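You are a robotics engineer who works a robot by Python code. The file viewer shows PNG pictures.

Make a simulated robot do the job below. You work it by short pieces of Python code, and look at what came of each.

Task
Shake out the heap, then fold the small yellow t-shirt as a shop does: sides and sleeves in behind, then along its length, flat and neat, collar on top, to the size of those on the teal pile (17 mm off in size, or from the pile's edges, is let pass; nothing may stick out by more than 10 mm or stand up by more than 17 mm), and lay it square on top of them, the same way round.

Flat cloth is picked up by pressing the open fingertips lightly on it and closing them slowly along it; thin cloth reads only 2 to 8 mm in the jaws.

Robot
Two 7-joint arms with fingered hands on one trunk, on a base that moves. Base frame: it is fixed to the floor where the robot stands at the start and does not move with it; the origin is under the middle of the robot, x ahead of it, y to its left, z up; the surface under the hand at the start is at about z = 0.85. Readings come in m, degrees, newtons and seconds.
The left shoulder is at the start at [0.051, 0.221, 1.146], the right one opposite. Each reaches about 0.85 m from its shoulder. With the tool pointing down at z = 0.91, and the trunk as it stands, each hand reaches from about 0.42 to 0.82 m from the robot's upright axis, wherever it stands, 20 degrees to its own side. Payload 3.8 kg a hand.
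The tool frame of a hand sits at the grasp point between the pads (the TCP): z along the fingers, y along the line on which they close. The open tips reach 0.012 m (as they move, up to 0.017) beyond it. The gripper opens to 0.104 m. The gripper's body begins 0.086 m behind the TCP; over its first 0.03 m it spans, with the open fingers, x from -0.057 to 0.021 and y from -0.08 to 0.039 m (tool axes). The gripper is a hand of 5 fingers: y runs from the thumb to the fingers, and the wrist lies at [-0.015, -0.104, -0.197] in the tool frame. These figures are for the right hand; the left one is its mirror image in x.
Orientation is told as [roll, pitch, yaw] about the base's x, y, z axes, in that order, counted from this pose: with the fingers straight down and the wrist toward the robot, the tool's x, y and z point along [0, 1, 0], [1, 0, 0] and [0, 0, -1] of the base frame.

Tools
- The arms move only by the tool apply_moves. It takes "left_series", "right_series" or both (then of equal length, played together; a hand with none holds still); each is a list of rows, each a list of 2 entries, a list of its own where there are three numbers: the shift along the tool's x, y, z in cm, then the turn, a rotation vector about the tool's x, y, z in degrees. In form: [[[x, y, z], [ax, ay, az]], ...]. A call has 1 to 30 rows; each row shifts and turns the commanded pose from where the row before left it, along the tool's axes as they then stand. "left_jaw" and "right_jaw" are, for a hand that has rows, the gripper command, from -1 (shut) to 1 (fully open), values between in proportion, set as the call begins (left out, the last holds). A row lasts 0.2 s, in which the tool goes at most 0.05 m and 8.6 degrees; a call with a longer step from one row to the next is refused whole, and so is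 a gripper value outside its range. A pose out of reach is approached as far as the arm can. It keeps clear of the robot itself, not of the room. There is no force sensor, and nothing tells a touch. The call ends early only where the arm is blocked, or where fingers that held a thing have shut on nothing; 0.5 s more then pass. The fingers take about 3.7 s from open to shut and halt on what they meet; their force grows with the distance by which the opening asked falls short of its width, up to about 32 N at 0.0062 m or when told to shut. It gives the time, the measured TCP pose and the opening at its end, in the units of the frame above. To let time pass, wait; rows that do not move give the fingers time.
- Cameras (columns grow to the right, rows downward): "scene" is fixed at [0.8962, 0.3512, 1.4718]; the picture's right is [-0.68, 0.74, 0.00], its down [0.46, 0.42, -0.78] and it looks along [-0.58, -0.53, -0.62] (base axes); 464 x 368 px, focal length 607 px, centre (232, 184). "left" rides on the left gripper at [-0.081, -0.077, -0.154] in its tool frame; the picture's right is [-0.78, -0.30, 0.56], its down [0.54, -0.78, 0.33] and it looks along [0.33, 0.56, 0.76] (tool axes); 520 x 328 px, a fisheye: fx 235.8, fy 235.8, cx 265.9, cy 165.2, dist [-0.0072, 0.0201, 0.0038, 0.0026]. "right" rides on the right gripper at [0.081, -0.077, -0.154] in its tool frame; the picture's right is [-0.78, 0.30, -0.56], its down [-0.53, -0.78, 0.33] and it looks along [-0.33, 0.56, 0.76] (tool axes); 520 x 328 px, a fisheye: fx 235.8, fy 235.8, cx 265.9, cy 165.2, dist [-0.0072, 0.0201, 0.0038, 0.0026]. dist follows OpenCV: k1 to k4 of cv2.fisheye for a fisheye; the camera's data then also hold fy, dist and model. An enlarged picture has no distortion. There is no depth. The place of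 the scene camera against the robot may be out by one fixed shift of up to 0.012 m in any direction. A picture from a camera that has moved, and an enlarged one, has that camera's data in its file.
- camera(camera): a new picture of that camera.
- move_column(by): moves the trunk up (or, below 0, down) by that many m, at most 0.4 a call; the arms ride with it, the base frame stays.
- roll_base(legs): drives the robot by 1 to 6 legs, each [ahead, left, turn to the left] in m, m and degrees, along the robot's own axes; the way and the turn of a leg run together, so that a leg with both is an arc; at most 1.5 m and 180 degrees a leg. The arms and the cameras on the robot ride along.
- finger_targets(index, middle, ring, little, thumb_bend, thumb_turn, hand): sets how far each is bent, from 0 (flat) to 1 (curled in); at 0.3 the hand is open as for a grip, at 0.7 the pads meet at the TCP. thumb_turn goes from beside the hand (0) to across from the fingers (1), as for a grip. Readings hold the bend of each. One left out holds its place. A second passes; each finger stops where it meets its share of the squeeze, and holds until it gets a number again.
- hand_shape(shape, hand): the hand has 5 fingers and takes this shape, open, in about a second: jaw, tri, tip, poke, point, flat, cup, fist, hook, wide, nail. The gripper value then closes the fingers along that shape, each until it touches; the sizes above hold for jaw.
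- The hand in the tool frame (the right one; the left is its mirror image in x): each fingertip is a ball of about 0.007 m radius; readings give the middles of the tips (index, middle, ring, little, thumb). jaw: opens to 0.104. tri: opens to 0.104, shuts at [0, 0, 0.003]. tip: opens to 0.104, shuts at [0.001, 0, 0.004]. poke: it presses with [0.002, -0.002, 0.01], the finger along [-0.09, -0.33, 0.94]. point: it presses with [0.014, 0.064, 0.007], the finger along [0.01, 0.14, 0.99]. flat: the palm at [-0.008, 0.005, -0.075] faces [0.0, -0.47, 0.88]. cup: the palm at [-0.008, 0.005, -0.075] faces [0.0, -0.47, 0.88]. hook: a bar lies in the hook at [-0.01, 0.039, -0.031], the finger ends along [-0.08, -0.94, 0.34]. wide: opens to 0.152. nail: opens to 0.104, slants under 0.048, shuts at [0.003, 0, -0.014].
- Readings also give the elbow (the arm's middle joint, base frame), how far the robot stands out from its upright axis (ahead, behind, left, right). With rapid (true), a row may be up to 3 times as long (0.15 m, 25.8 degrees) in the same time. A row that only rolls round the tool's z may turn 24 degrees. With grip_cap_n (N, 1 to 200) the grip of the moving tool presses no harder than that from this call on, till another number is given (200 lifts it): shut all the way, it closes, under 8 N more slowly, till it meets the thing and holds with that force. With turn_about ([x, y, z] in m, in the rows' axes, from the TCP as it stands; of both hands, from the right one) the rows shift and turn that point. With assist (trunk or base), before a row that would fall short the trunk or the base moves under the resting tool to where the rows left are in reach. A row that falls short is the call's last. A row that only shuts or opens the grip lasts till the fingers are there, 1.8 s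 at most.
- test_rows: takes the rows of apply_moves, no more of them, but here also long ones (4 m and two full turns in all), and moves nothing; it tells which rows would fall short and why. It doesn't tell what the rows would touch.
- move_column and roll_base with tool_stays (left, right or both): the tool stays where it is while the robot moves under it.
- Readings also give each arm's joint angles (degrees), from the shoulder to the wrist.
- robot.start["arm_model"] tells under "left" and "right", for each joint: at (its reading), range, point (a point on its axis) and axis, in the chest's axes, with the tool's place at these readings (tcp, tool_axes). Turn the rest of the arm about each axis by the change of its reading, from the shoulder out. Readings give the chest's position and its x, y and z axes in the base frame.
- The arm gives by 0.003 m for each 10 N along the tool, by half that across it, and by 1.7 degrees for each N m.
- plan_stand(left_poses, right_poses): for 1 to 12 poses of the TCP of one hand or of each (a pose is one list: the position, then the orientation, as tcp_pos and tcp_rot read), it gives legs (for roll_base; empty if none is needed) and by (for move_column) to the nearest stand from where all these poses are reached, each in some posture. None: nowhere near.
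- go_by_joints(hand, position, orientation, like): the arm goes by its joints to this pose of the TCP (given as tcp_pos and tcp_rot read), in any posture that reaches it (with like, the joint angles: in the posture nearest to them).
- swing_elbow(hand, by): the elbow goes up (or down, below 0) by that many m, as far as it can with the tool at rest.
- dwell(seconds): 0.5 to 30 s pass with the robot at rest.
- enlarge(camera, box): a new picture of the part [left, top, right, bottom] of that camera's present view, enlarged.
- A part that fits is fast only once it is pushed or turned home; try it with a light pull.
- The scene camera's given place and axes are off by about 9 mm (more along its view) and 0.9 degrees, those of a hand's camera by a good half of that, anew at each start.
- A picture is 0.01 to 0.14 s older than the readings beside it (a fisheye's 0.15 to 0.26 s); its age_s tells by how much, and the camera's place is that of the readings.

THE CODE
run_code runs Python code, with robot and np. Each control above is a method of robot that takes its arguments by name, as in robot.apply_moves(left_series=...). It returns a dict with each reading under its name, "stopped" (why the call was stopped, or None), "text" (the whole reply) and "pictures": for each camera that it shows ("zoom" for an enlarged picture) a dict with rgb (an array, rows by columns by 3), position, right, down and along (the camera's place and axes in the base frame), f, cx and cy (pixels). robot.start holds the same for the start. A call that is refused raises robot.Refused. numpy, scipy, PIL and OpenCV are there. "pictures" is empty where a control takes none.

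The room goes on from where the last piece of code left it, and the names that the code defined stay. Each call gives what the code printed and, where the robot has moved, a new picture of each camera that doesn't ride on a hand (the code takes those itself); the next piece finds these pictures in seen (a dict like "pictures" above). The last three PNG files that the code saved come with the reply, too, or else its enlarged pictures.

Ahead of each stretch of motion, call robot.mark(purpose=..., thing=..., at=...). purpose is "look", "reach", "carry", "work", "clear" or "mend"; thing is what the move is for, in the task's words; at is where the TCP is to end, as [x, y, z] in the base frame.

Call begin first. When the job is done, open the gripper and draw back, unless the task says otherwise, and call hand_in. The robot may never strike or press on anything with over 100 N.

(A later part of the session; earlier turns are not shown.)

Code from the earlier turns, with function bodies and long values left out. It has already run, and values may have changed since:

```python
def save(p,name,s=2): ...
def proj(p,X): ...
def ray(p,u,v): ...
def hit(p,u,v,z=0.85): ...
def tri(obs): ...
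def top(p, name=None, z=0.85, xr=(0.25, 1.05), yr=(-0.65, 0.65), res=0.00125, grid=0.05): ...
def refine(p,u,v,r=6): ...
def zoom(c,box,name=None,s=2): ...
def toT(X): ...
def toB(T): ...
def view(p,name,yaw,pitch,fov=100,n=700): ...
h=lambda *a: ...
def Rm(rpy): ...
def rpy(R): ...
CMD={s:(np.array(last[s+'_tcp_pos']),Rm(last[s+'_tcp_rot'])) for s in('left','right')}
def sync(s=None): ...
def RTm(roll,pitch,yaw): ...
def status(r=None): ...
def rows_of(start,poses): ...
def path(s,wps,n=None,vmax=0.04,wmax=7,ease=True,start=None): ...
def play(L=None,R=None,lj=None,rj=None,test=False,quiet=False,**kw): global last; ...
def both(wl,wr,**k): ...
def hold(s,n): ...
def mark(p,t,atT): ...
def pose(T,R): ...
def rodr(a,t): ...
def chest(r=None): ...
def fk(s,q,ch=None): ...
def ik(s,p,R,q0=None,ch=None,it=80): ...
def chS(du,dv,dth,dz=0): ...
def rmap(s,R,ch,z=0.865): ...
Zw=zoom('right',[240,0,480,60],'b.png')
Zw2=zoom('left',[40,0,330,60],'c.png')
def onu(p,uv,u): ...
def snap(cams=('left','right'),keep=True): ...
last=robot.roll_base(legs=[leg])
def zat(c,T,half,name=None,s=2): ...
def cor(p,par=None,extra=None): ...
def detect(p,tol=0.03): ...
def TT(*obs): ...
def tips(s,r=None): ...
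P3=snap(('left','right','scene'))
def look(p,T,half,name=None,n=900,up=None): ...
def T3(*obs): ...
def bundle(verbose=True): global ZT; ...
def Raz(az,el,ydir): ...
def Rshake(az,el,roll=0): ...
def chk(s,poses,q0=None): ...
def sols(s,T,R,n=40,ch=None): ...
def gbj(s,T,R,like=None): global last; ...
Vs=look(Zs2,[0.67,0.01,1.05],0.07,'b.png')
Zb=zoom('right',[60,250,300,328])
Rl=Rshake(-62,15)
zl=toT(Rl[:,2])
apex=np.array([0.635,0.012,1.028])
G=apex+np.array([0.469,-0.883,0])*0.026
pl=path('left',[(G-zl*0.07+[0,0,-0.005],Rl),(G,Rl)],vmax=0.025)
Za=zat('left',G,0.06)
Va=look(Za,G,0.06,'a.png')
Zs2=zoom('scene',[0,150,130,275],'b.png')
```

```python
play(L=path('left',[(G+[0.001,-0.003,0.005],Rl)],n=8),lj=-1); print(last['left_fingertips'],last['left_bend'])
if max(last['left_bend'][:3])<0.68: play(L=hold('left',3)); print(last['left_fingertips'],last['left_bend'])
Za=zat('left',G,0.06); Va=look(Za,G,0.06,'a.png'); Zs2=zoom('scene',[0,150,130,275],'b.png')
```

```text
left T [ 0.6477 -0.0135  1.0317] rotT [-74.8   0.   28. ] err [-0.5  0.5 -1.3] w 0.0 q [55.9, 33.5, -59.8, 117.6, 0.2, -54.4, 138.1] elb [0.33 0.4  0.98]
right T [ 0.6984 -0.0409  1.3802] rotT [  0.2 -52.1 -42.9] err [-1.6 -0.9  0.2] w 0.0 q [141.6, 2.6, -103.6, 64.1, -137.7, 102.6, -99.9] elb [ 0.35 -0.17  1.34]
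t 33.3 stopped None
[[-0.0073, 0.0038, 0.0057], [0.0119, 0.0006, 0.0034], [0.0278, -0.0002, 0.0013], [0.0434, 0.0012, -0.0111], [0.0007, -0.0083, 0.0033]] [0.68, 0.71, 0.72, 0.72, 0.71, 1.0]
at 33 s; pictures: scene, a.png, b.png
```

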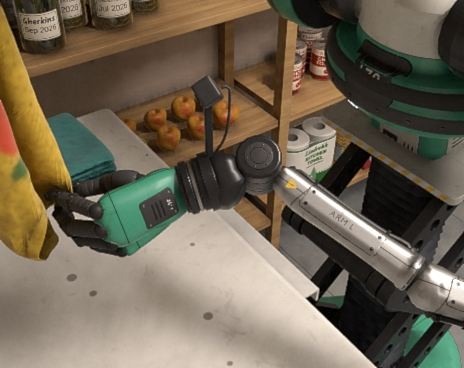

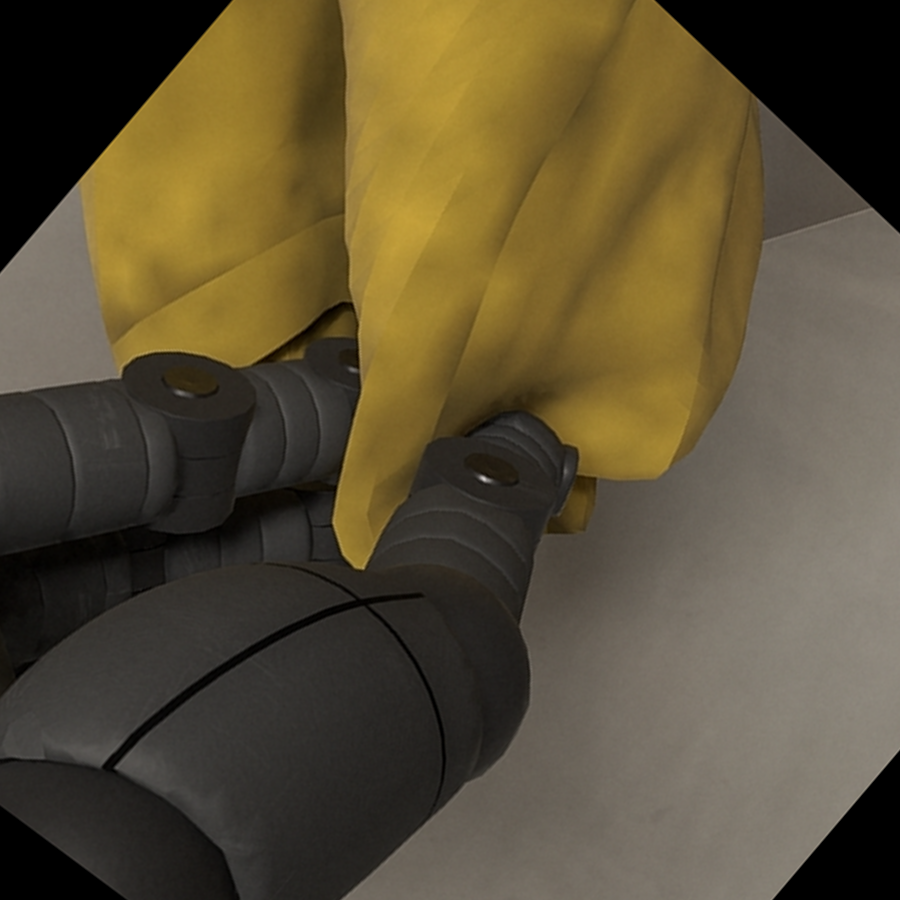

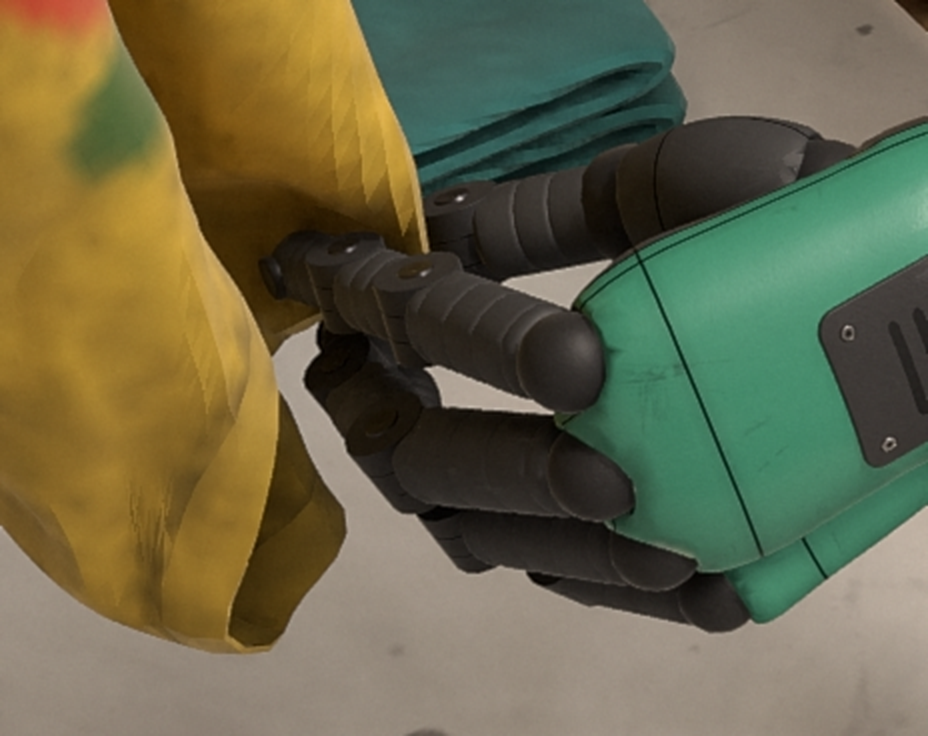

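```python
L,R=both([([0.64,0.12,1.14],Rshake(-45,25,-25)),([0.62,0.225,1.29],RTm(0,-40,-20))],[([0.67,-0.085,1.345],RTm(0,-48,-15)),([0.62,-0.115,1.29],RTm(0,-40,20))],vmax=0.03,wmax=6)
print([np.round(np.linalg.norm(a[0]-b[0]),3) for a,b in zip(L,R)])
print([np.round(toT(a[1][:,0]),1).tolist() for a in L[::3]])
play(L,R,test=True); chk('left',L); chk('right',R)
```

```text
[np.float64(0.348), np.float64(0.341), np.float64(0.331), np.float64(0.32), np.float64(0.31), np.float64(0.302), np.float64(0.298), np.float64(0.295), np.float64(0.293), np.float64(0.292), np.float64(0.291), np.float64(0.292), np.float64(0.293), np.float64(0.295), np.float64(0.297), np.float64(0.301), np.float64(0.305), np.float64(0.309), np.float64(0.313), np.float64(0.318), np.float64(0.322), np.float64(0.326), np.float64(0.33), np.float64(0.334), np.float64(0.336), np.float64(0.338), np.float64(0.339), np.float64(0.34), np.float64(0.34)]
[[-0.1, 0.2, -1.0], [-0.3, 0.2, -0.9], [-0.5, 0.0, -0.9], [-0.5, 0.1, -0.8], [-0.4, 0.4, -0.8], [-0.3, 0.6, -0.7], [-0.1, 0.8, -0.6], [0.1, 0.9, -0.4], [0.2, 1.0, -0.2], [0.3, 0.9, -0.0]]
every row is in reach
left fingertips at the last pose, as now bent (base frame): [[0.653, 0.098, 1.289], [0.659, 0.116, 1.287], [0.665, 0.13, 1.289], [0.667, 0.147, 1.3], [0.647, 0.109, 1.281]]
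right fingertips at the last pose, as now bent (base frame): [[0.592, -0.219, 1.289], [0.596, -0.235, 1.289], [0.591, -0.254, 1.289], [0.586, -0.27, 1.301], [0.581, -0.229, 1.281]]
left worst 0.0001 q [ 89.  60. -36. 116.  65. -68.  32.] elbow [0.3  0.5  1.14] min v 0.4
right worst 0.0002 q [ 137.   65.  -92.  117. -109.   50. -133.] elbow [ 0.25 -0.44  1.24] min v -0.44
at 33 s; pictures: scene
```

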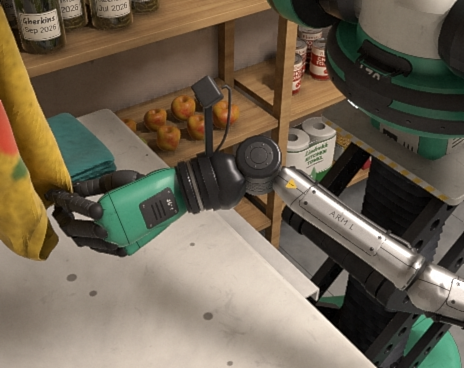

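```python
L,R=both([([0.65,0.17,1.14],Rshake(-42,25,-25)),([0.65,0.30,1.29],RTm(0,-40,-18))],[([0.68,-0.05,1.345],RTm(0,-47,-18)),([0.65,-0.04,1.29],RTm(0,-40,8))],vmax=0.035,wmax=6.5)
print(max(np.linalg.norm(a[0]-b[0]) for a,b in zip(L,R))); chk('left',L); chk('right',R)
mark('work','shake out the yellow t-shirt',[0.65,0.30,1.29])
play(L,R)
def pics(tag='',keep=True):
    global PP
    PP=snap(('left','right'),keep=keep); save(PP['left'],'a.png'); save(PP['right'],'b.png')
pics()
```

```text
0.3483133274299852
left worst 0.0001 q [ 86.  65. -33. 107.  71. -62.  21.] elbow [0.27 0.52 1.14] min v 0.4
right worst 0.0002 q [ 136.   45.  -92.  111. -125.   66. -111.] elbow [ 0.31 -0.37  1.28] min v -0.37
left T [0.6498 0.3002 1.2896] rotT [ -0.6 -40.1 -17.8] err [-0.2  0.2 -0.4] w 0.0 q [85.4, 65.0, -32.8, 107.3, 71.7, -62.2, 20.5] elb [0.27 0.52 1.14]
right T [ 0.6483 -0.0408  1.2905] rotT [ -0.1 -40.2   8. ] err [-1.7 -0.8  0.5] w 0.0 q [136.0, 45.3, -91.9, 110.8, -125.0, 66.0, -111.1] elb [ 0.31 -0.37  1.28]
t 39.6 stopped None
at 40 s; pictures: scene, a.png, b.png
```

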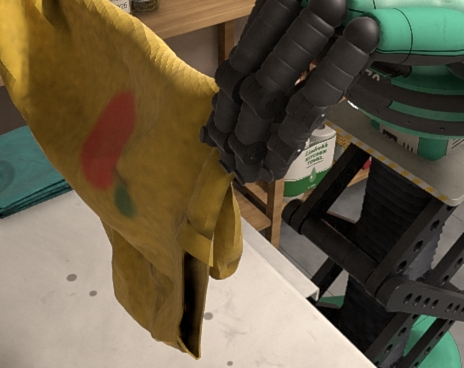

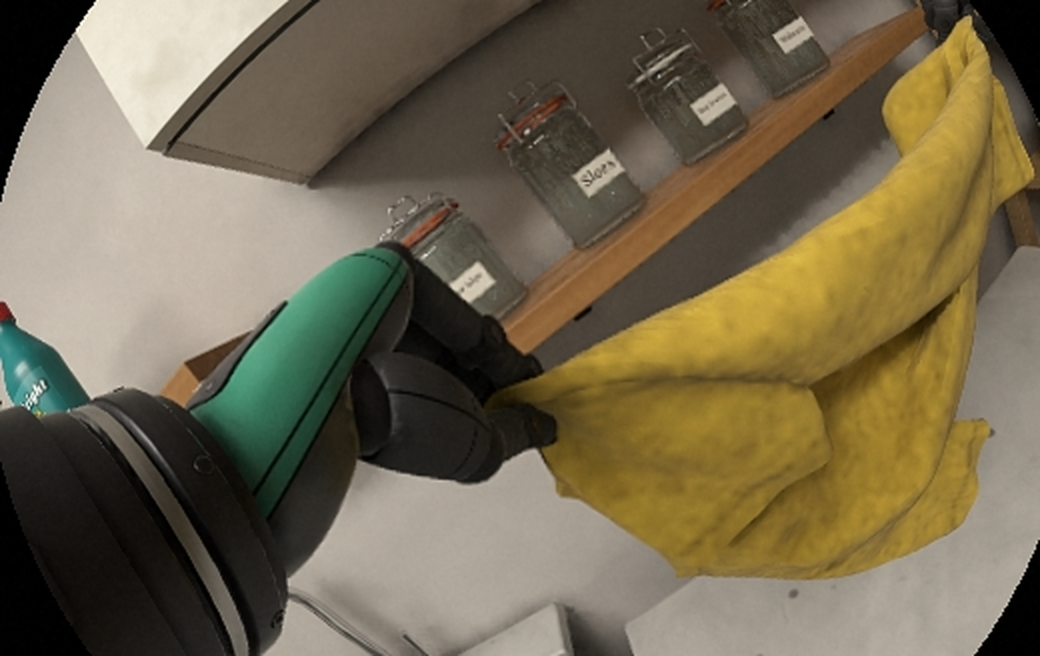

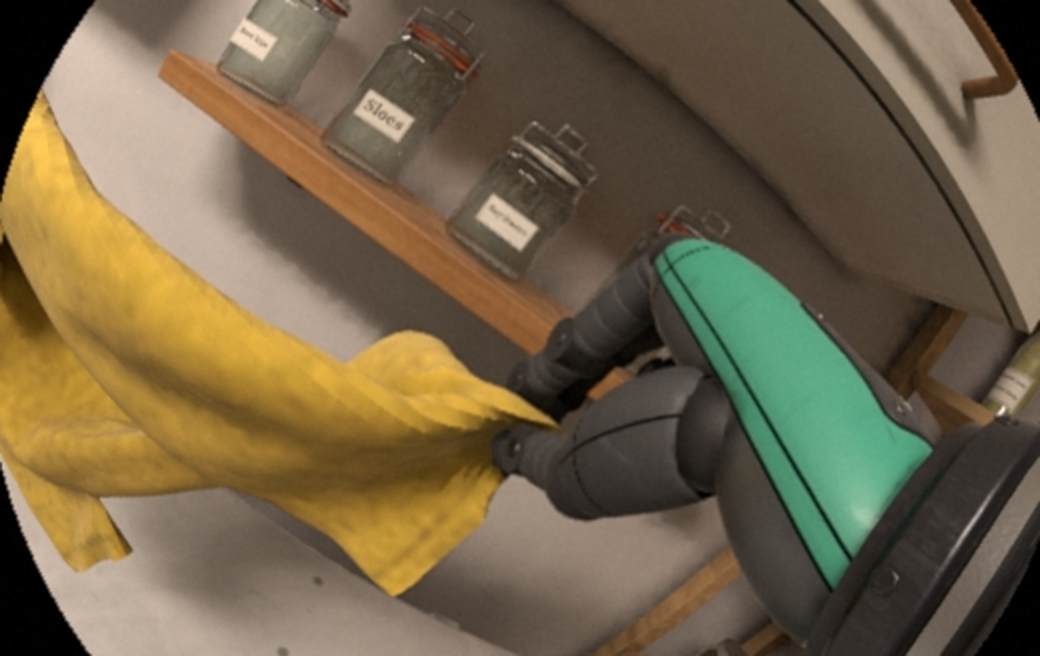

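```python
Za=zoom('left',[270,0,520,300]); Za['cam']='left'; Va=look(Za,[0.65,0.1,1.12],0.24,'a.png')
Zb=zoom('right',[0,60,280,328]); Zb['cam']='right'; Vb=look(Zb,[0.65,0.1,1.15],0.24,'b.png')
Zs2=zoom('scene',[0,0,300,368],'c.png')
```

```text
at 40 s; pictures: a.png, b.png, c.png
```

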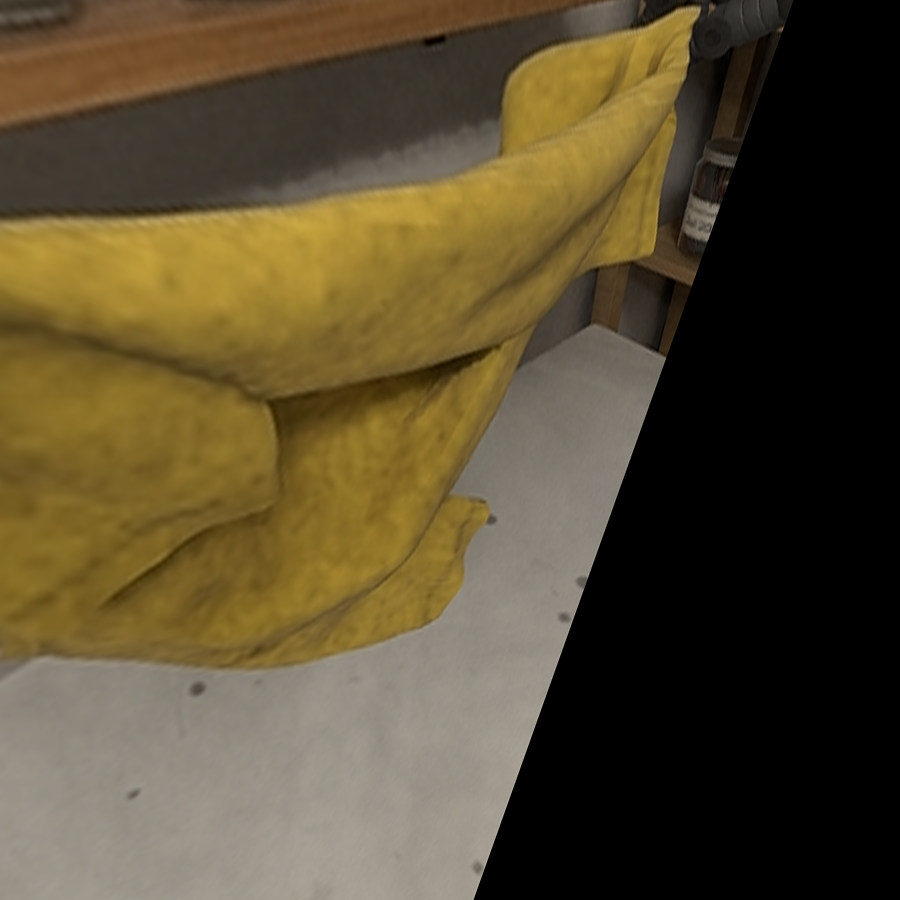

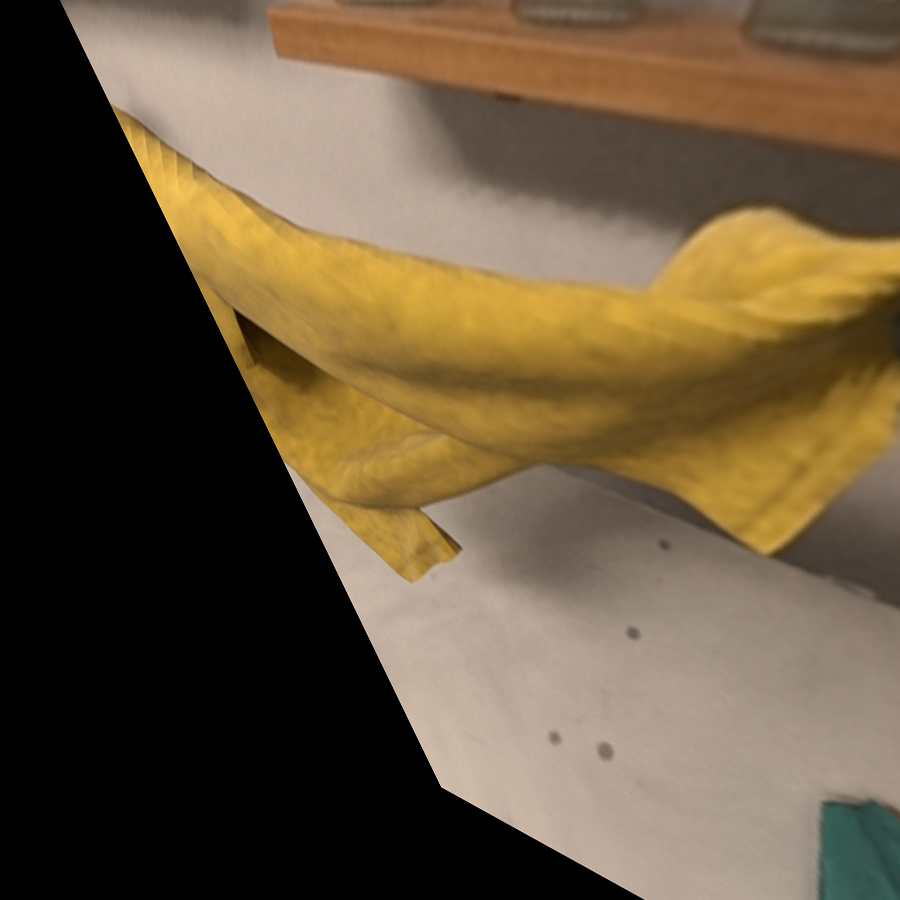

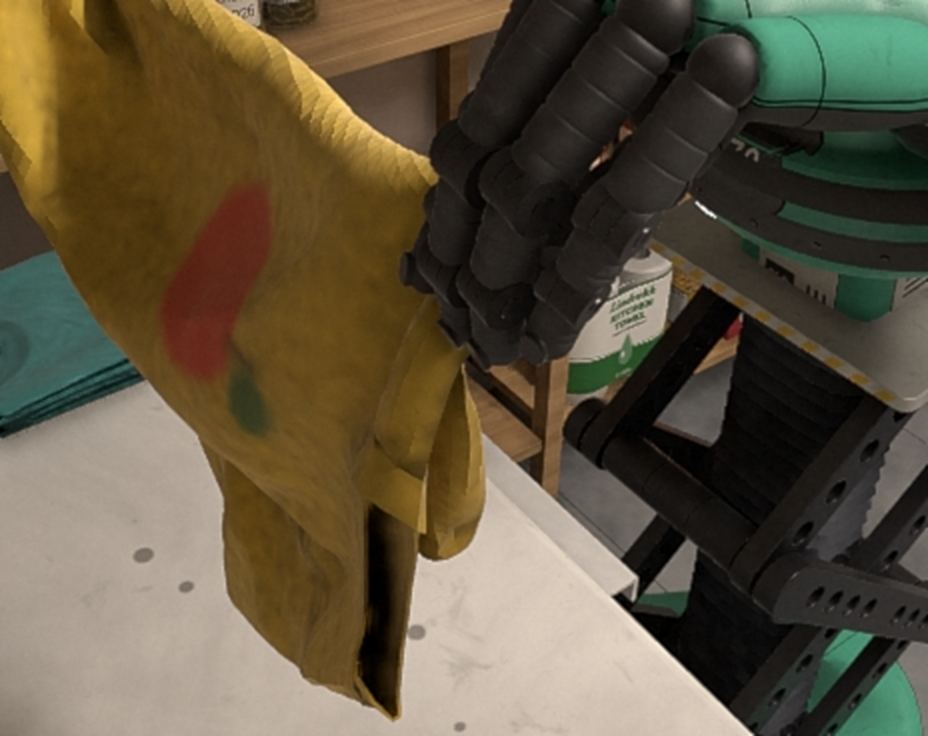

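```python
def shake_rows(s,dv):
    p,R=CMD[s]; o=[]
    for k in range(2):
        a=p+toB([0.045,dv*0.3,0.07]); b=p+toB([-0.03,dv,-0.025])
        o+=[(a,R),(a,R),(b,R),(b,R)]
    o+=[(p+toB([0,dv,0]),R)]*2
    return o
L,R=shake_rows('left',0.005),shake_rows('right',-0.005)
mark('work','shake out the yellow t-shirt',[0.65,0.305,1.29])
play(L,R,rapid=True)
last=robot.dwell(seconds=1.0)
Za=zoom('left',[270,0,520,300]); Za['cam']='left'; Va=look(Za,[0.65,0.1,1.12],0.24,'a.png')
Zb=zoom('right',[0,60,280,328]); Zb['cam']='right'; Vb=look(Zb,[0.65,0.1,1.15],0.24,'b.png')
Zs2=zoom('scene',[0,0,300,368],'c.png')
```

```text
left T [0.6497 0.3055 1.2897] rotT [  0.1 -40.  -18.2] err [-0.3  0.5 -0.3] w 0.0 q [84.2, 65.0, -31.6, 106.9, 71.8, -62.4, 19.1] elb [0.27 0.52 1.14]
right T [ 0.6486 -0.0458  1.2907] rotT [ -0.1 -40.2   8. ] err [-1.4 -0.8  0.7] w 0.0 q [136.2, 46.0, -92.5, 111.1, -124.9, 65.3, -111.2] elb [ 0.31 -0.37  1.28]
t 43.7 stopped None
at 46 s; pictures: scene, a.png, b.png, c.png
```

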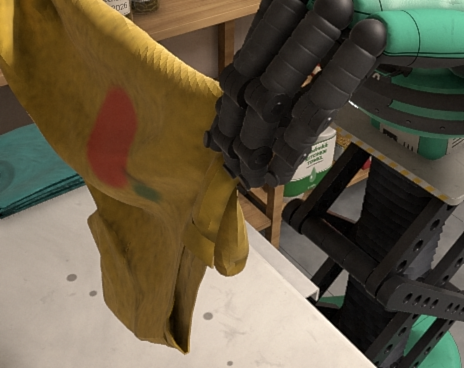

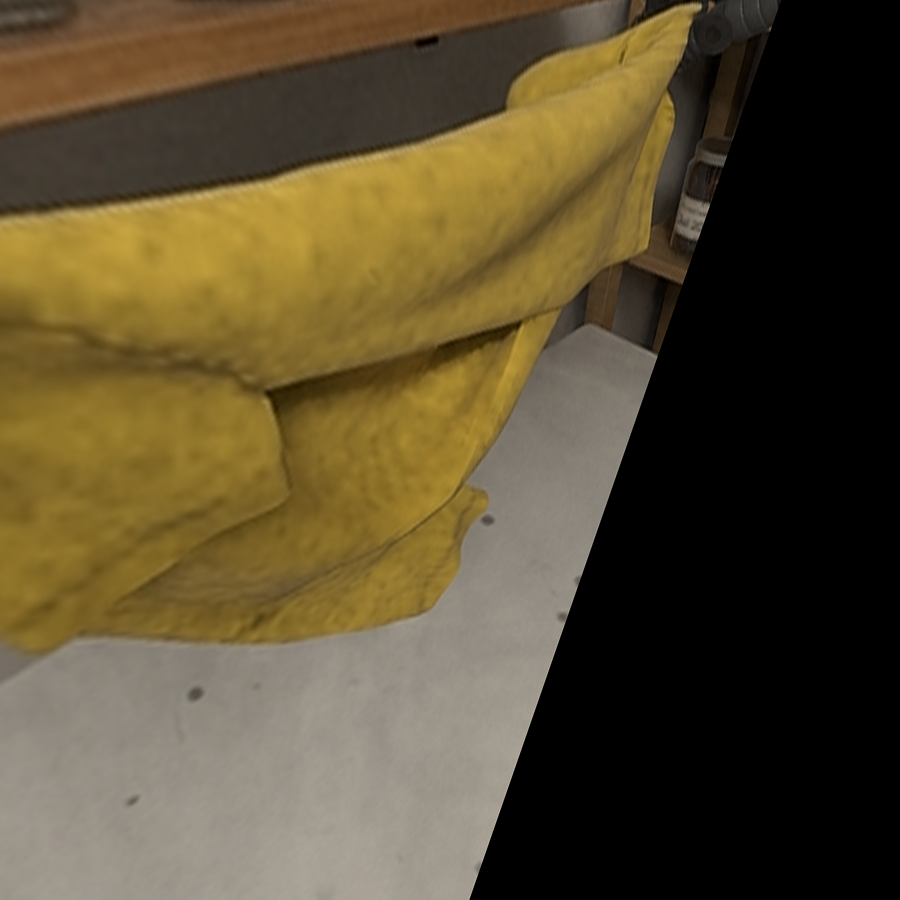

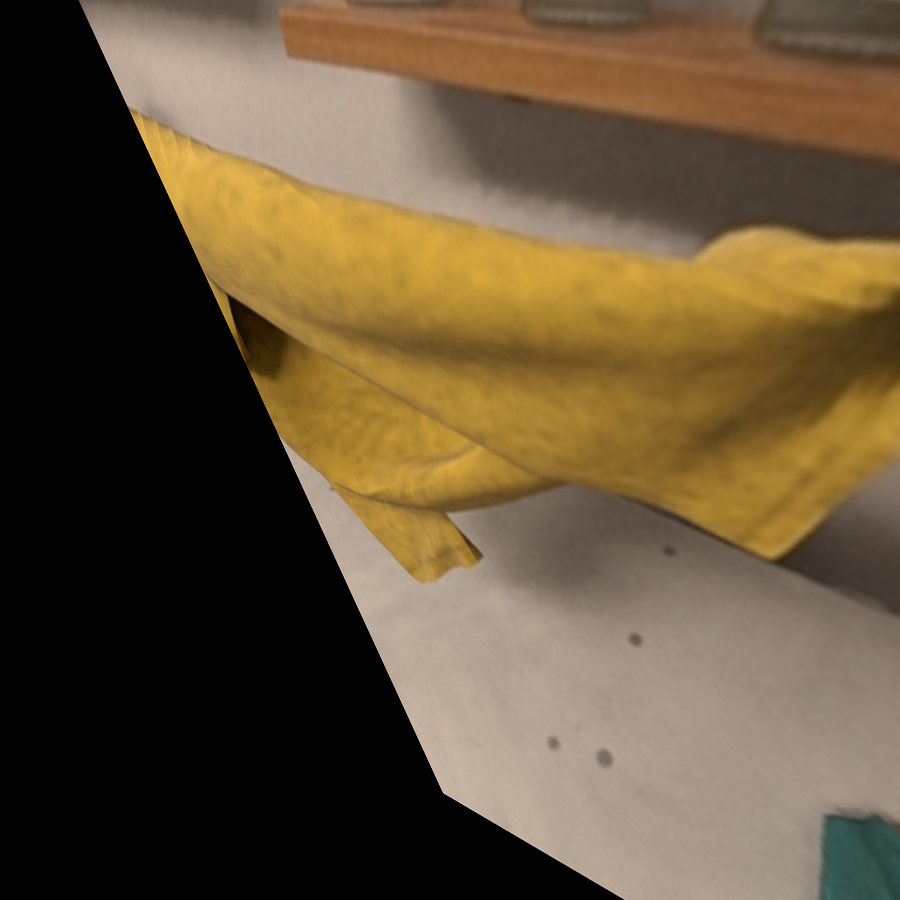

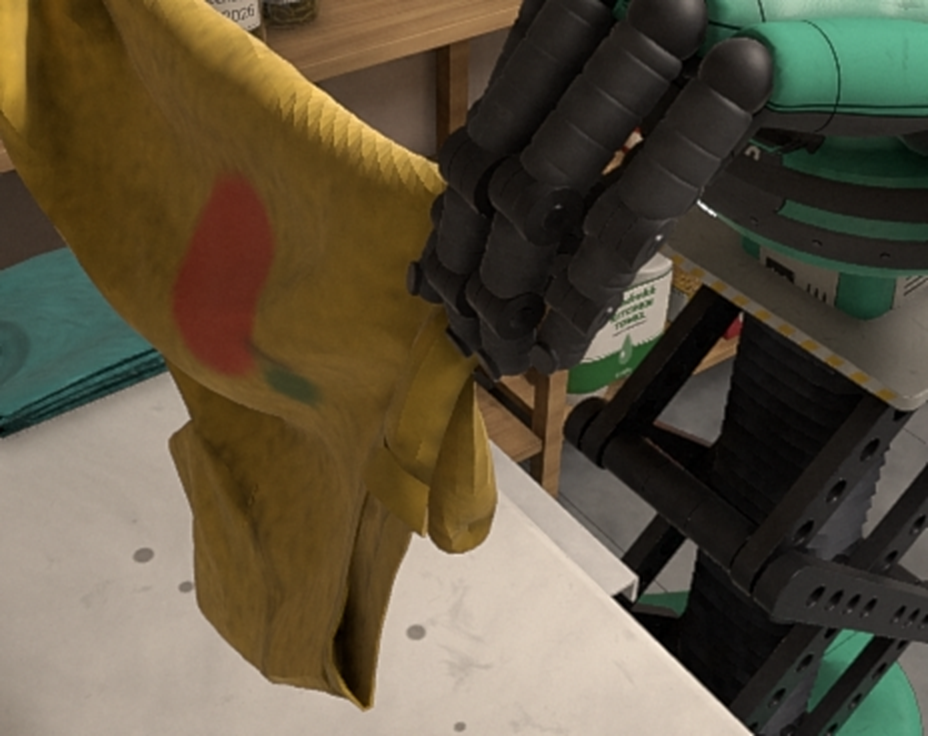

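```python
Zs2['cam']='scene'; Cs=cor(Zs2)
print('A hem corner',T3((Va,648,250),(Vb,772,558)))
print('B cuff under',T3((Va,487,497),(Vb,480,558)),T3((Va,487,497),(Cs,*h(172,440))))
print('B cuff top',T3((Va,430,608),(Vb,425,582)),T3((Va,430,608),(Cs,*h(200,610))))
print('A armpit',T3((Va,268,392),(Vb,230,293)))
print('lobe',T3((Va,515,75),(Vb,750,228)))
print('collar B',T3((Va,40,652),(Cs,*h(368,708))))
Zb2=zoom('right',[120,150,300,328],'a.png'); Za2=zoom('left',[410,0,520,150],'b.png'); Zs3=zoom('scene',[0,0,120,160],'c.png')
```

```text
A hem corner (array([ 0.6359, -0.0465,  1.1866]), [0.001, 0.001])
B cuff under (array([0.6436, 0.0745, 1.0682]), [0.0003, 0.0003]) (array([0.6499, 0.0679, 1.0568]), [0.0013, 0.0013])
B cuff top (array([0.6468, 0.1192, 0.9918]), [0.0025, 0.0025]) (array([0.6628, 0.1058, 0.9683]), [0.0028, 0.0028])
A armpit (array([0.6278, 0.2039, 1.2269]), [0.0021, 0.0021])
lobe (array([0.6981, 0.0065, 1.2737]), [0.0009, 0.0009])
collar B (array([0.6824, 0.3002, 1.1207]), [0.0003, 0.0003])
at 47 s; pictures: a.png, b.png, c.png
```

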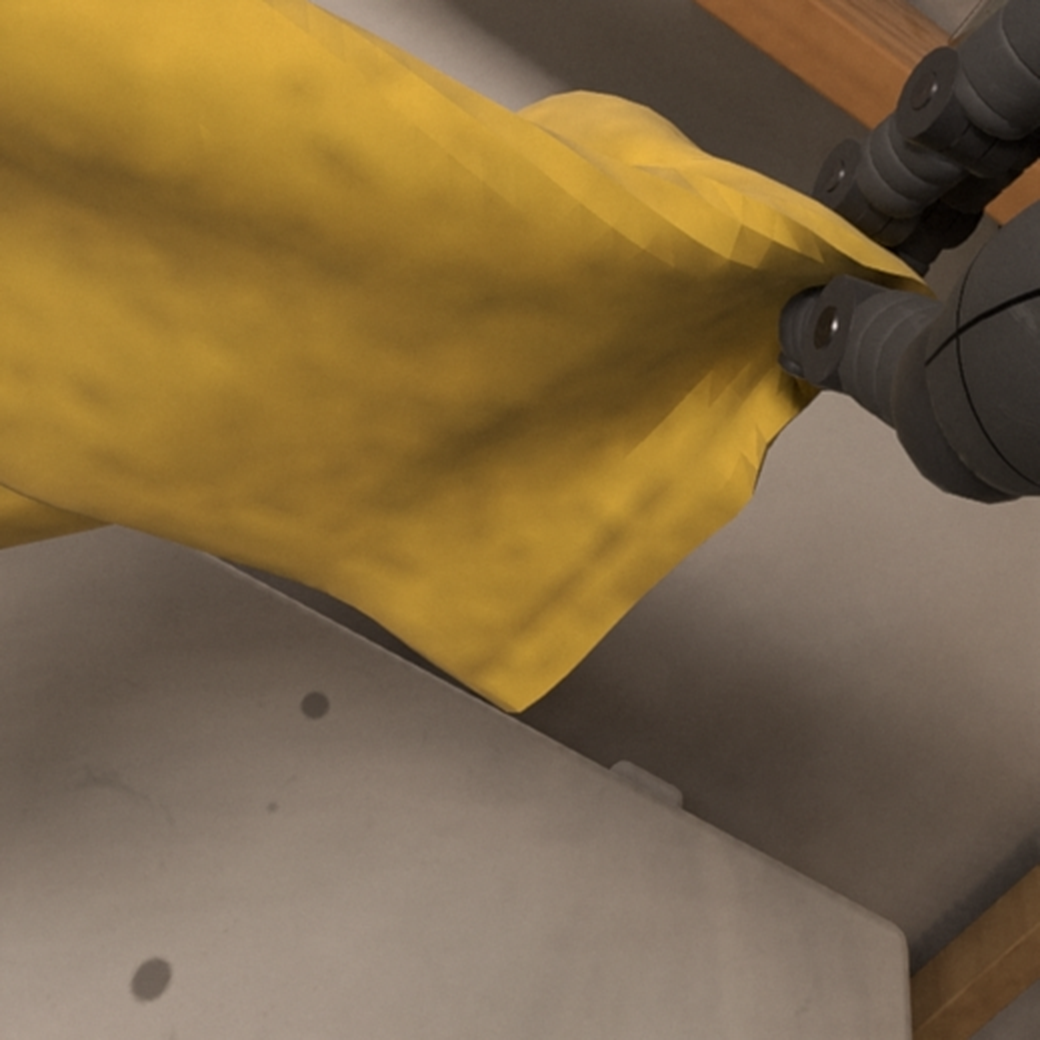

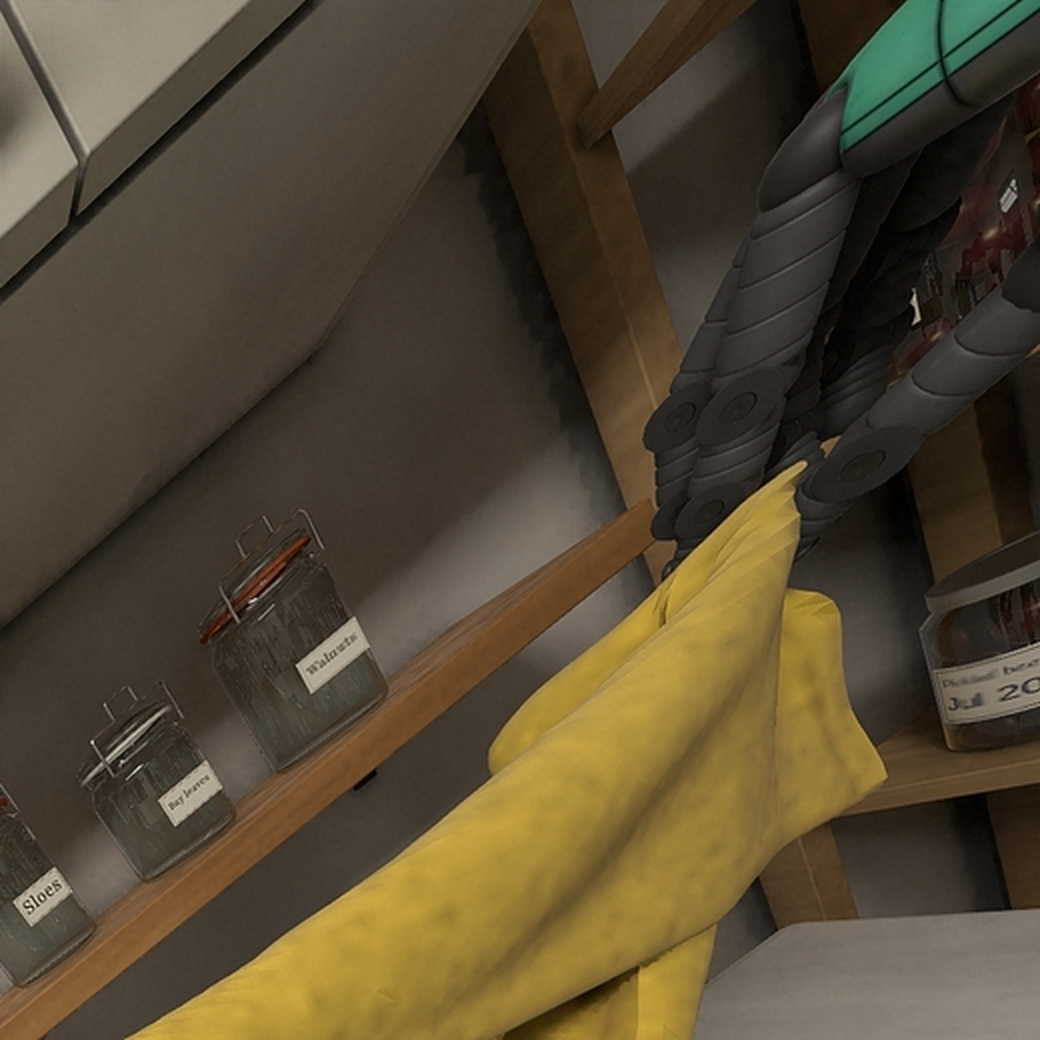

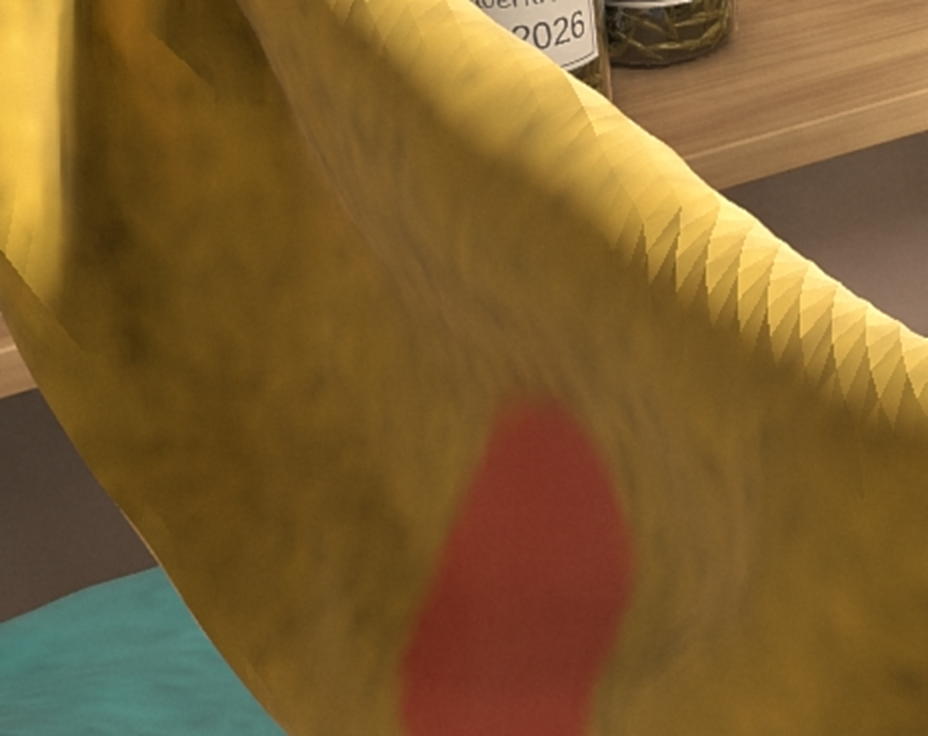

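```python
L1,R1=both([([0.58,0.15,1.25],RTm(0,-32,-18)),([0.505,0.01,1.19],RTm(0,-20,-15))],[([0.75,-0.13,1.25],RTm(0,-40,8)),([0.805,-0.15,1.19],RTm(0,-42,12))],vmax=0.035)
wl=[([0.485,0.10,1.07],RTm(0,-18,-5)),([0.465,0.20,0.95],RTm(0,-15,5)),([0.46,0.28,0.885],RTm(0,-15,10))]
wr=[([0.81,-0.035,1.07],RTm(0,-42,22)),([0.80,0.10,0.95],RTm(0,-42,32)),([0.795,0.20,0.885],RTm(0,-42,38))]
L2=path('left',wl,n=20,start=L1[-1]); R2=path('right',wr,n=20,start=R1[-1])
print(np.round([np.linalg.norm(a[0]-b[0]) for a,b in zip(L1+L2,R1+R2)],3))
play(L1+L2,R1+R2,test=True); chk('left',L1); chk('right',R1);chk('left',L1+L2); chk('right',R1+R2)
```

```text
[0.346 0.339 0.329 0.322 0.316 0.312 0.31  0.31  0.313 0.319 0.328 0.336
 0.34  0.341 0.342 0.344 0.346 0.348 0.349 0.35  0.351 0.351 0.35  0.35
 0.349 0.349 0.349 0.349 0.348 0.347 0.346 0.345 0.344]
left hand would fall short: row 19, 20, 21, 22, 23, 24, 25, 26, 27, 28, 29, 30 (row 19: joint 4 at its end (1 is at the shoulder); short by 0.01 m and 1.0 degrees; the last pose is in reach with the trunk moved by 0.1 m; with assist the robot looks for a place from which the rows are in reach)
left fingertips at the last pose, as now bent (base frame): [[0.509, 0.183, 0.881], [0.504, 0.202, 0.881], [0.504, 0.217, 0.884], [0.503, 0.233, 0.897], [0.496, 0.19, 0.88]]
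right fingertips at the last pose, as now bent (base frame): [[0.821, 0.059, 0.885], [0.828, 0.045, 0.884], [0.83, 0.026, 0.884], [0.83, 0.009, 0.896], [0.813, 0.047, 0.876]]
left worst 0.0002 q [ 103.   24.  -57.  123.   54. -105.   69.] elbow [0.41 0.35 1.18] min v 0.35
right worst 0.0001 q [ 119.   49.  -99.   88. -132.   32. -124.] elbow [ 0.33 -0.39  1.22] min v -0.39
left worst 0.0606 q [  1. -18.   7. 141. -14. -87. -11.] elbow [0.13 0.17 0.86] min v 0.17
right worst 0.0002 q [  65.   -3.  -60.   46. -160.    9. -154.] elbow [ 0.38 -0.14  1.  ] min v -0.39
at 47 s; pictures: scene
```

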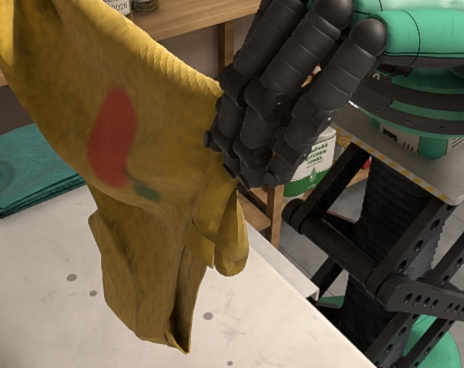

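```python
L1,R1=both([([0.58,0.15,1.25],RTm(0,-30,-18)),([0.51,0.01,1.19],RTm(0,-15,-18))],[([0.76,-0.14,1.25],RTm(0,-40,8)),([0.81,-0.15,1.19],RTm(0,-42,10))],vmax=0.035)
wl=[([0.495,0.09,1.07],RTm(0,-6,-15)),([0.492,0.18,0.95],RTm(0,0,-10)),([0.485,0.255,0.882],RTm(0,0,-5))]
wr=[([0.815,-0.04,1.07],RTm(0,-44,18)),([0.82,0.085,0.95],RTm(0,-46,26)),([0.815,0.175,0.885],RTm(0,-46,30))]
L2=path('left',wl,n=20,start=L1[-1]); R2=path('right',wr,n=20,start=R1[-1])
print(np.round([np.linalg.norm(a[0]-b[0]) for a,b in zip(L1+L2,R1+R2)],3))
play(L1+L2,R1+R2,test=True); chk('left',L1); chk('right',R1);chk('left',L1+L2); chk('right',R1+R2)
```

```text
[0.347 0.342 0.335 0.33  0.325 0.322 0.32  0.319 0.32  0.324 0.33  0.337
 0.34  0.34  0.34  0.341 0.342 0.343 0.343 0.344 0.346 0.346 0.346 0.345
 0.344 0.343 0.342 0.342 0.341 0.341 0.34  0.34  0.34 ]
right hand would fall short: row 22, 23, 24, 25, 26, 27, 28, 29, 30 (row 22: joint 5, 7 at its end (1 is at the shoulder); short by 0.009 m and 0.0 degrees; another posture of the arm reaches the last pose; with assist the robot looks for a place from which the rows are in reach)
left fingertips at the last pose, as now bent (base frame): [[0.527, 0.153, 0.877], [0.527, 0.173, 0.878], [0.531, 0.187, 0.881], [0.537, 0.202, 0.894], [0.516, 0.163, 0.879]]
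right fingertips at the last pose, as now bent (base frame): [[0.837, 0.03, 0.885], [0.843, 0.015, 0.885], [0.842, -0.004, 0.884], [0.839, -0.021, 0.895], [0.829, 0.02, 0.875]]
left worst 0.0002 q [ 103.   24.  -56.  119.   60. -103.   64.] elbow [0.41 0.35 1.19] min v 0.35
right worst 0.0001 q [ 119.   48.  -99.   87. -134.   34. -122.] elbow [ 0.33 -0.38  1.22] min v -0.39
left worst 0.0045 q [ 68.  82. -74. 141.  45. -65.  63.] elbow [0.19 0.54 1.12] min v 0.35
right worst 0.0436 q [  60.   -7.  -44.   43. -161.    6. -169.] elbow [ 0.37 -0.13  0.98] min v -0.39
at 47 s; pictures: scene
```

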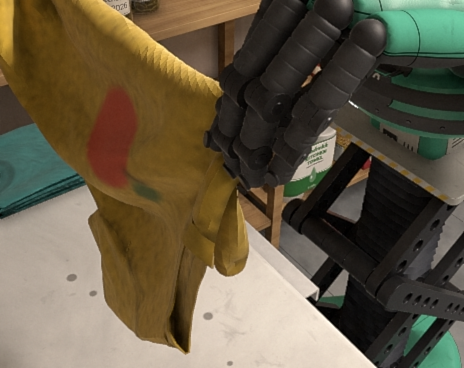

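```python
for pit,yw in[(-32,25),(-28,30),(-35,35),(-25,20)]:
    L1,R1=both([([0.58,0.15,1.25],RTm(0,-30,-18)),([0.51,0.01,1.19],RTm(0,-15,-18))],[([0.76,-0.14,1.25],RTm(0,-38,8)),([0.81,-0.15,1.19],RTm(0,-35,10))],vmax=0.035)
    wr=[([0.815,-0.04,1.07],RTm(0,pit,10+(yw-10)*.4)),([0.815,0.08,0.95],RTm(0,pit,10+(yw-10)*.75)),([0.81,0.16,0.885],RTm(0,pit,yw))]
    L2=path('left',wl,n=20,start=L1[-1]); R2=path('right',wr,n=20,start=R1[-1])
    print(pit,yw); r=play(L1+L2,R1+R2,test=True); chk('right',R1+R2)
```

```text
-32 25
every row is in reach
left fingertips at the last pose, as now bent (base frame): [[0.527, 0.153, 0.877], [0.527, 0.173, 0.878], [0.531, 0.187, 0.881], [0.537, 0.202, 0.894], [0.516, 0.163, 0.879]]
right fingertips at the last pose, as now bent (base frame): [[0.83, 0.016, 0.884], [0.835, 0.001, 0.883], [0.832, -0.019, 0.884], [0.83, -0.035, 0.897], [0.819, 0.006, 0.877]]
right worst 0.0024 q [  96.   -3. -119.   49. -161.   22.  -82.] elbow [ 0.42 -0.14  1.12] min v -0.39
-28 30
every row is in reach
left fingertips at the last pose, as now bent (base frame): [[0.527, 0.153, 0.877], [0.527, 0.173, 0.878], [0.531, 0.187, 0.881], [0.537, 0.202, 0.894], [0.516, 0.163, 0.879]]
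right fingertips at the last pose, as now bent (base frame): [[0.829, 0.016, 0.883], [0.835, 0.001, 0.882], [0.834, -0.018, 0.884], [0.834, -0.034, 0.897], [0.819, 0.005, 0.877]]
right worst 0.0002 q [  90.   -0. -103.   46. -143.   18. -119.] elbow [ 0.42 -0.15  1.1 ] min v -0.39
-35 35
every row is in reach
left fingertips at the last pose, as now bent (base frame): [[0.527, 0.153, 0.877], [0.527, 0.173, 0.878], [0.531, 0.187, 0.881], [0.537, 0.202, 0.894], [0.516, 0.163, 0.879]]
right fingertips at the last pose, as now bent (base frame): [[0.829, 0.016, 0.884], [0.836, 0.002, 0.883], [0.836, -0.018, 0.884], [0.837, -0.034, 0.896], [0.82, 0.005, 0.876]]
right worst 0.0002 q [  82.    4.  -91.   48. -161.   11. -117.] elbow [ 0.41 -0.17  1.06] min v -0.39
-25 20
every row is in reach
left fingertips at the last pose, as now bent (base frame): [[0.527, 0.153, 0.877], [0.527, 0.173, 0.878], [0.531, 0.187, 0.881], [0.537, 0.202, 0.894], [0.516, 0.163, 0.879]]
right fingertips at the last pose, as now bent (base frame): [[0.831, 0.015, 0.883], [0.834, -0.001, 0.882], [0.829, -0.02, 0.884], [0.828, -0.035, 0.897], [0.818, 0.006, 0.877]]
right worst 0.0002 q [  91.   -4. -105.   44. -144.   29. -110.] elbow [ 0.42 -0.13  1.1 ] min v -0.39
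at 47 s; pictures: scene
```

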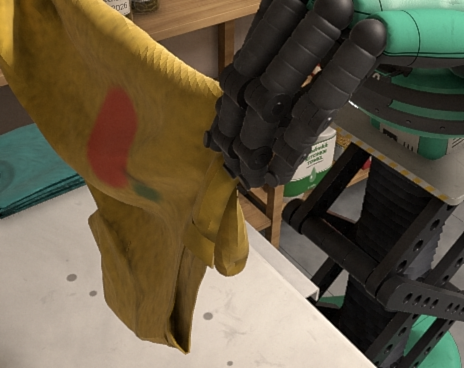

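```python
pr_=cor(PP['right']); pl_=cor(PP['left'])
print('L front bottom',T3((pr_,*h(160,79)),(cor(Zw2|{'cam':'left'}),*h(628,413)),(cor(P3['right']),*h(228,250))))
print('L front top',T3((pr_,*h(170,52)),(cor(Zw2|{'cam':'left'}),*h(583,362)),(cor(P3['right']),*h(238,229))))
Za2['cam']='left'
print('R front top',T3((cor(Za2),*h(645,500)),(cor(Zw|{'cam':'right'}),*h(975,1022)),(cor(P3['right']),*h(762,622))))
```

```text
L front bottom (array([0.8966, 0.3926, 1.2461]), [0.0003, 0.0015, 0.0017])
L front top (array([0.8924, 0.392 , 1.2755]), [0.0016, 0.0026, 0.0019])
R front top (array([ 0.8726, -0.3816,  1.2811]), [0.0005, 0.0007, 0.0006])
at 47 s; pictures: none, as the robot has not moved
```

```python
pit,yw=-28,30
wr=[([0.815,-0.04,1.07],RTm(0,pit,10+(yw-10)*.4)),([0.815,0.08,0.95],RTm(0,pit,10+(yw-10)*.75)),([0.81,0.16,0.885],RTm(0,pit,yw))]
L2=path('left',wl,n=20,start=L1[-1]); R2=path('right',wr,n=20,start=R1[-1])
mark('carry','yellow t-shirt',[0.485,0.255,0.882])
r=play(L1,R1)
if not r['stopped']: play(L2,R2)
pics()
```

```text
left T [0.5104 0.0103 1.1907] rotT [ -0.1 -15.  -17.9] err [0.4 0.3 0.7] w 0.0 q [104.8, 24.5, -57.1, 118.6, 61.3, -102.1, 64.8] elb [0.4  0.36 1.19]
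right T [ 0.8099 -0.151   1.1911] rotT [ -0.  -35.4   9.7] err [-0.1 -1.   1.1] w 0.0 q [121.3, 45.0, -99.1, 82.1, -119.6, 38.1, -133.2] elb [ 0.34 -0.37  1.23]
t 49.6 stopped None
left T [0.4854 0.2546 0.8819] rotT [ 0.1  0.  -5.2] err [ 0.4 -0.4 -0.1] w 0.0 q [60.0, 82.3, -66.3, 141.9, 43.3, -65.2, 62.7] elb [0.19 0.54 1.12]
right T [0.8097 0.1594 0.8854] rotT [ -0.2 -28.2  30.1] err [-0.3 -0.6  0.4] w 0.0 q [88.9, 0.4, -101.6, 46.5, -143.7, 18.7, -119.4] elb [ 0.42 -0.16  1.09]
t 54.6 stopped None
at 55 s; pictures: scene, a.png, b.png
```

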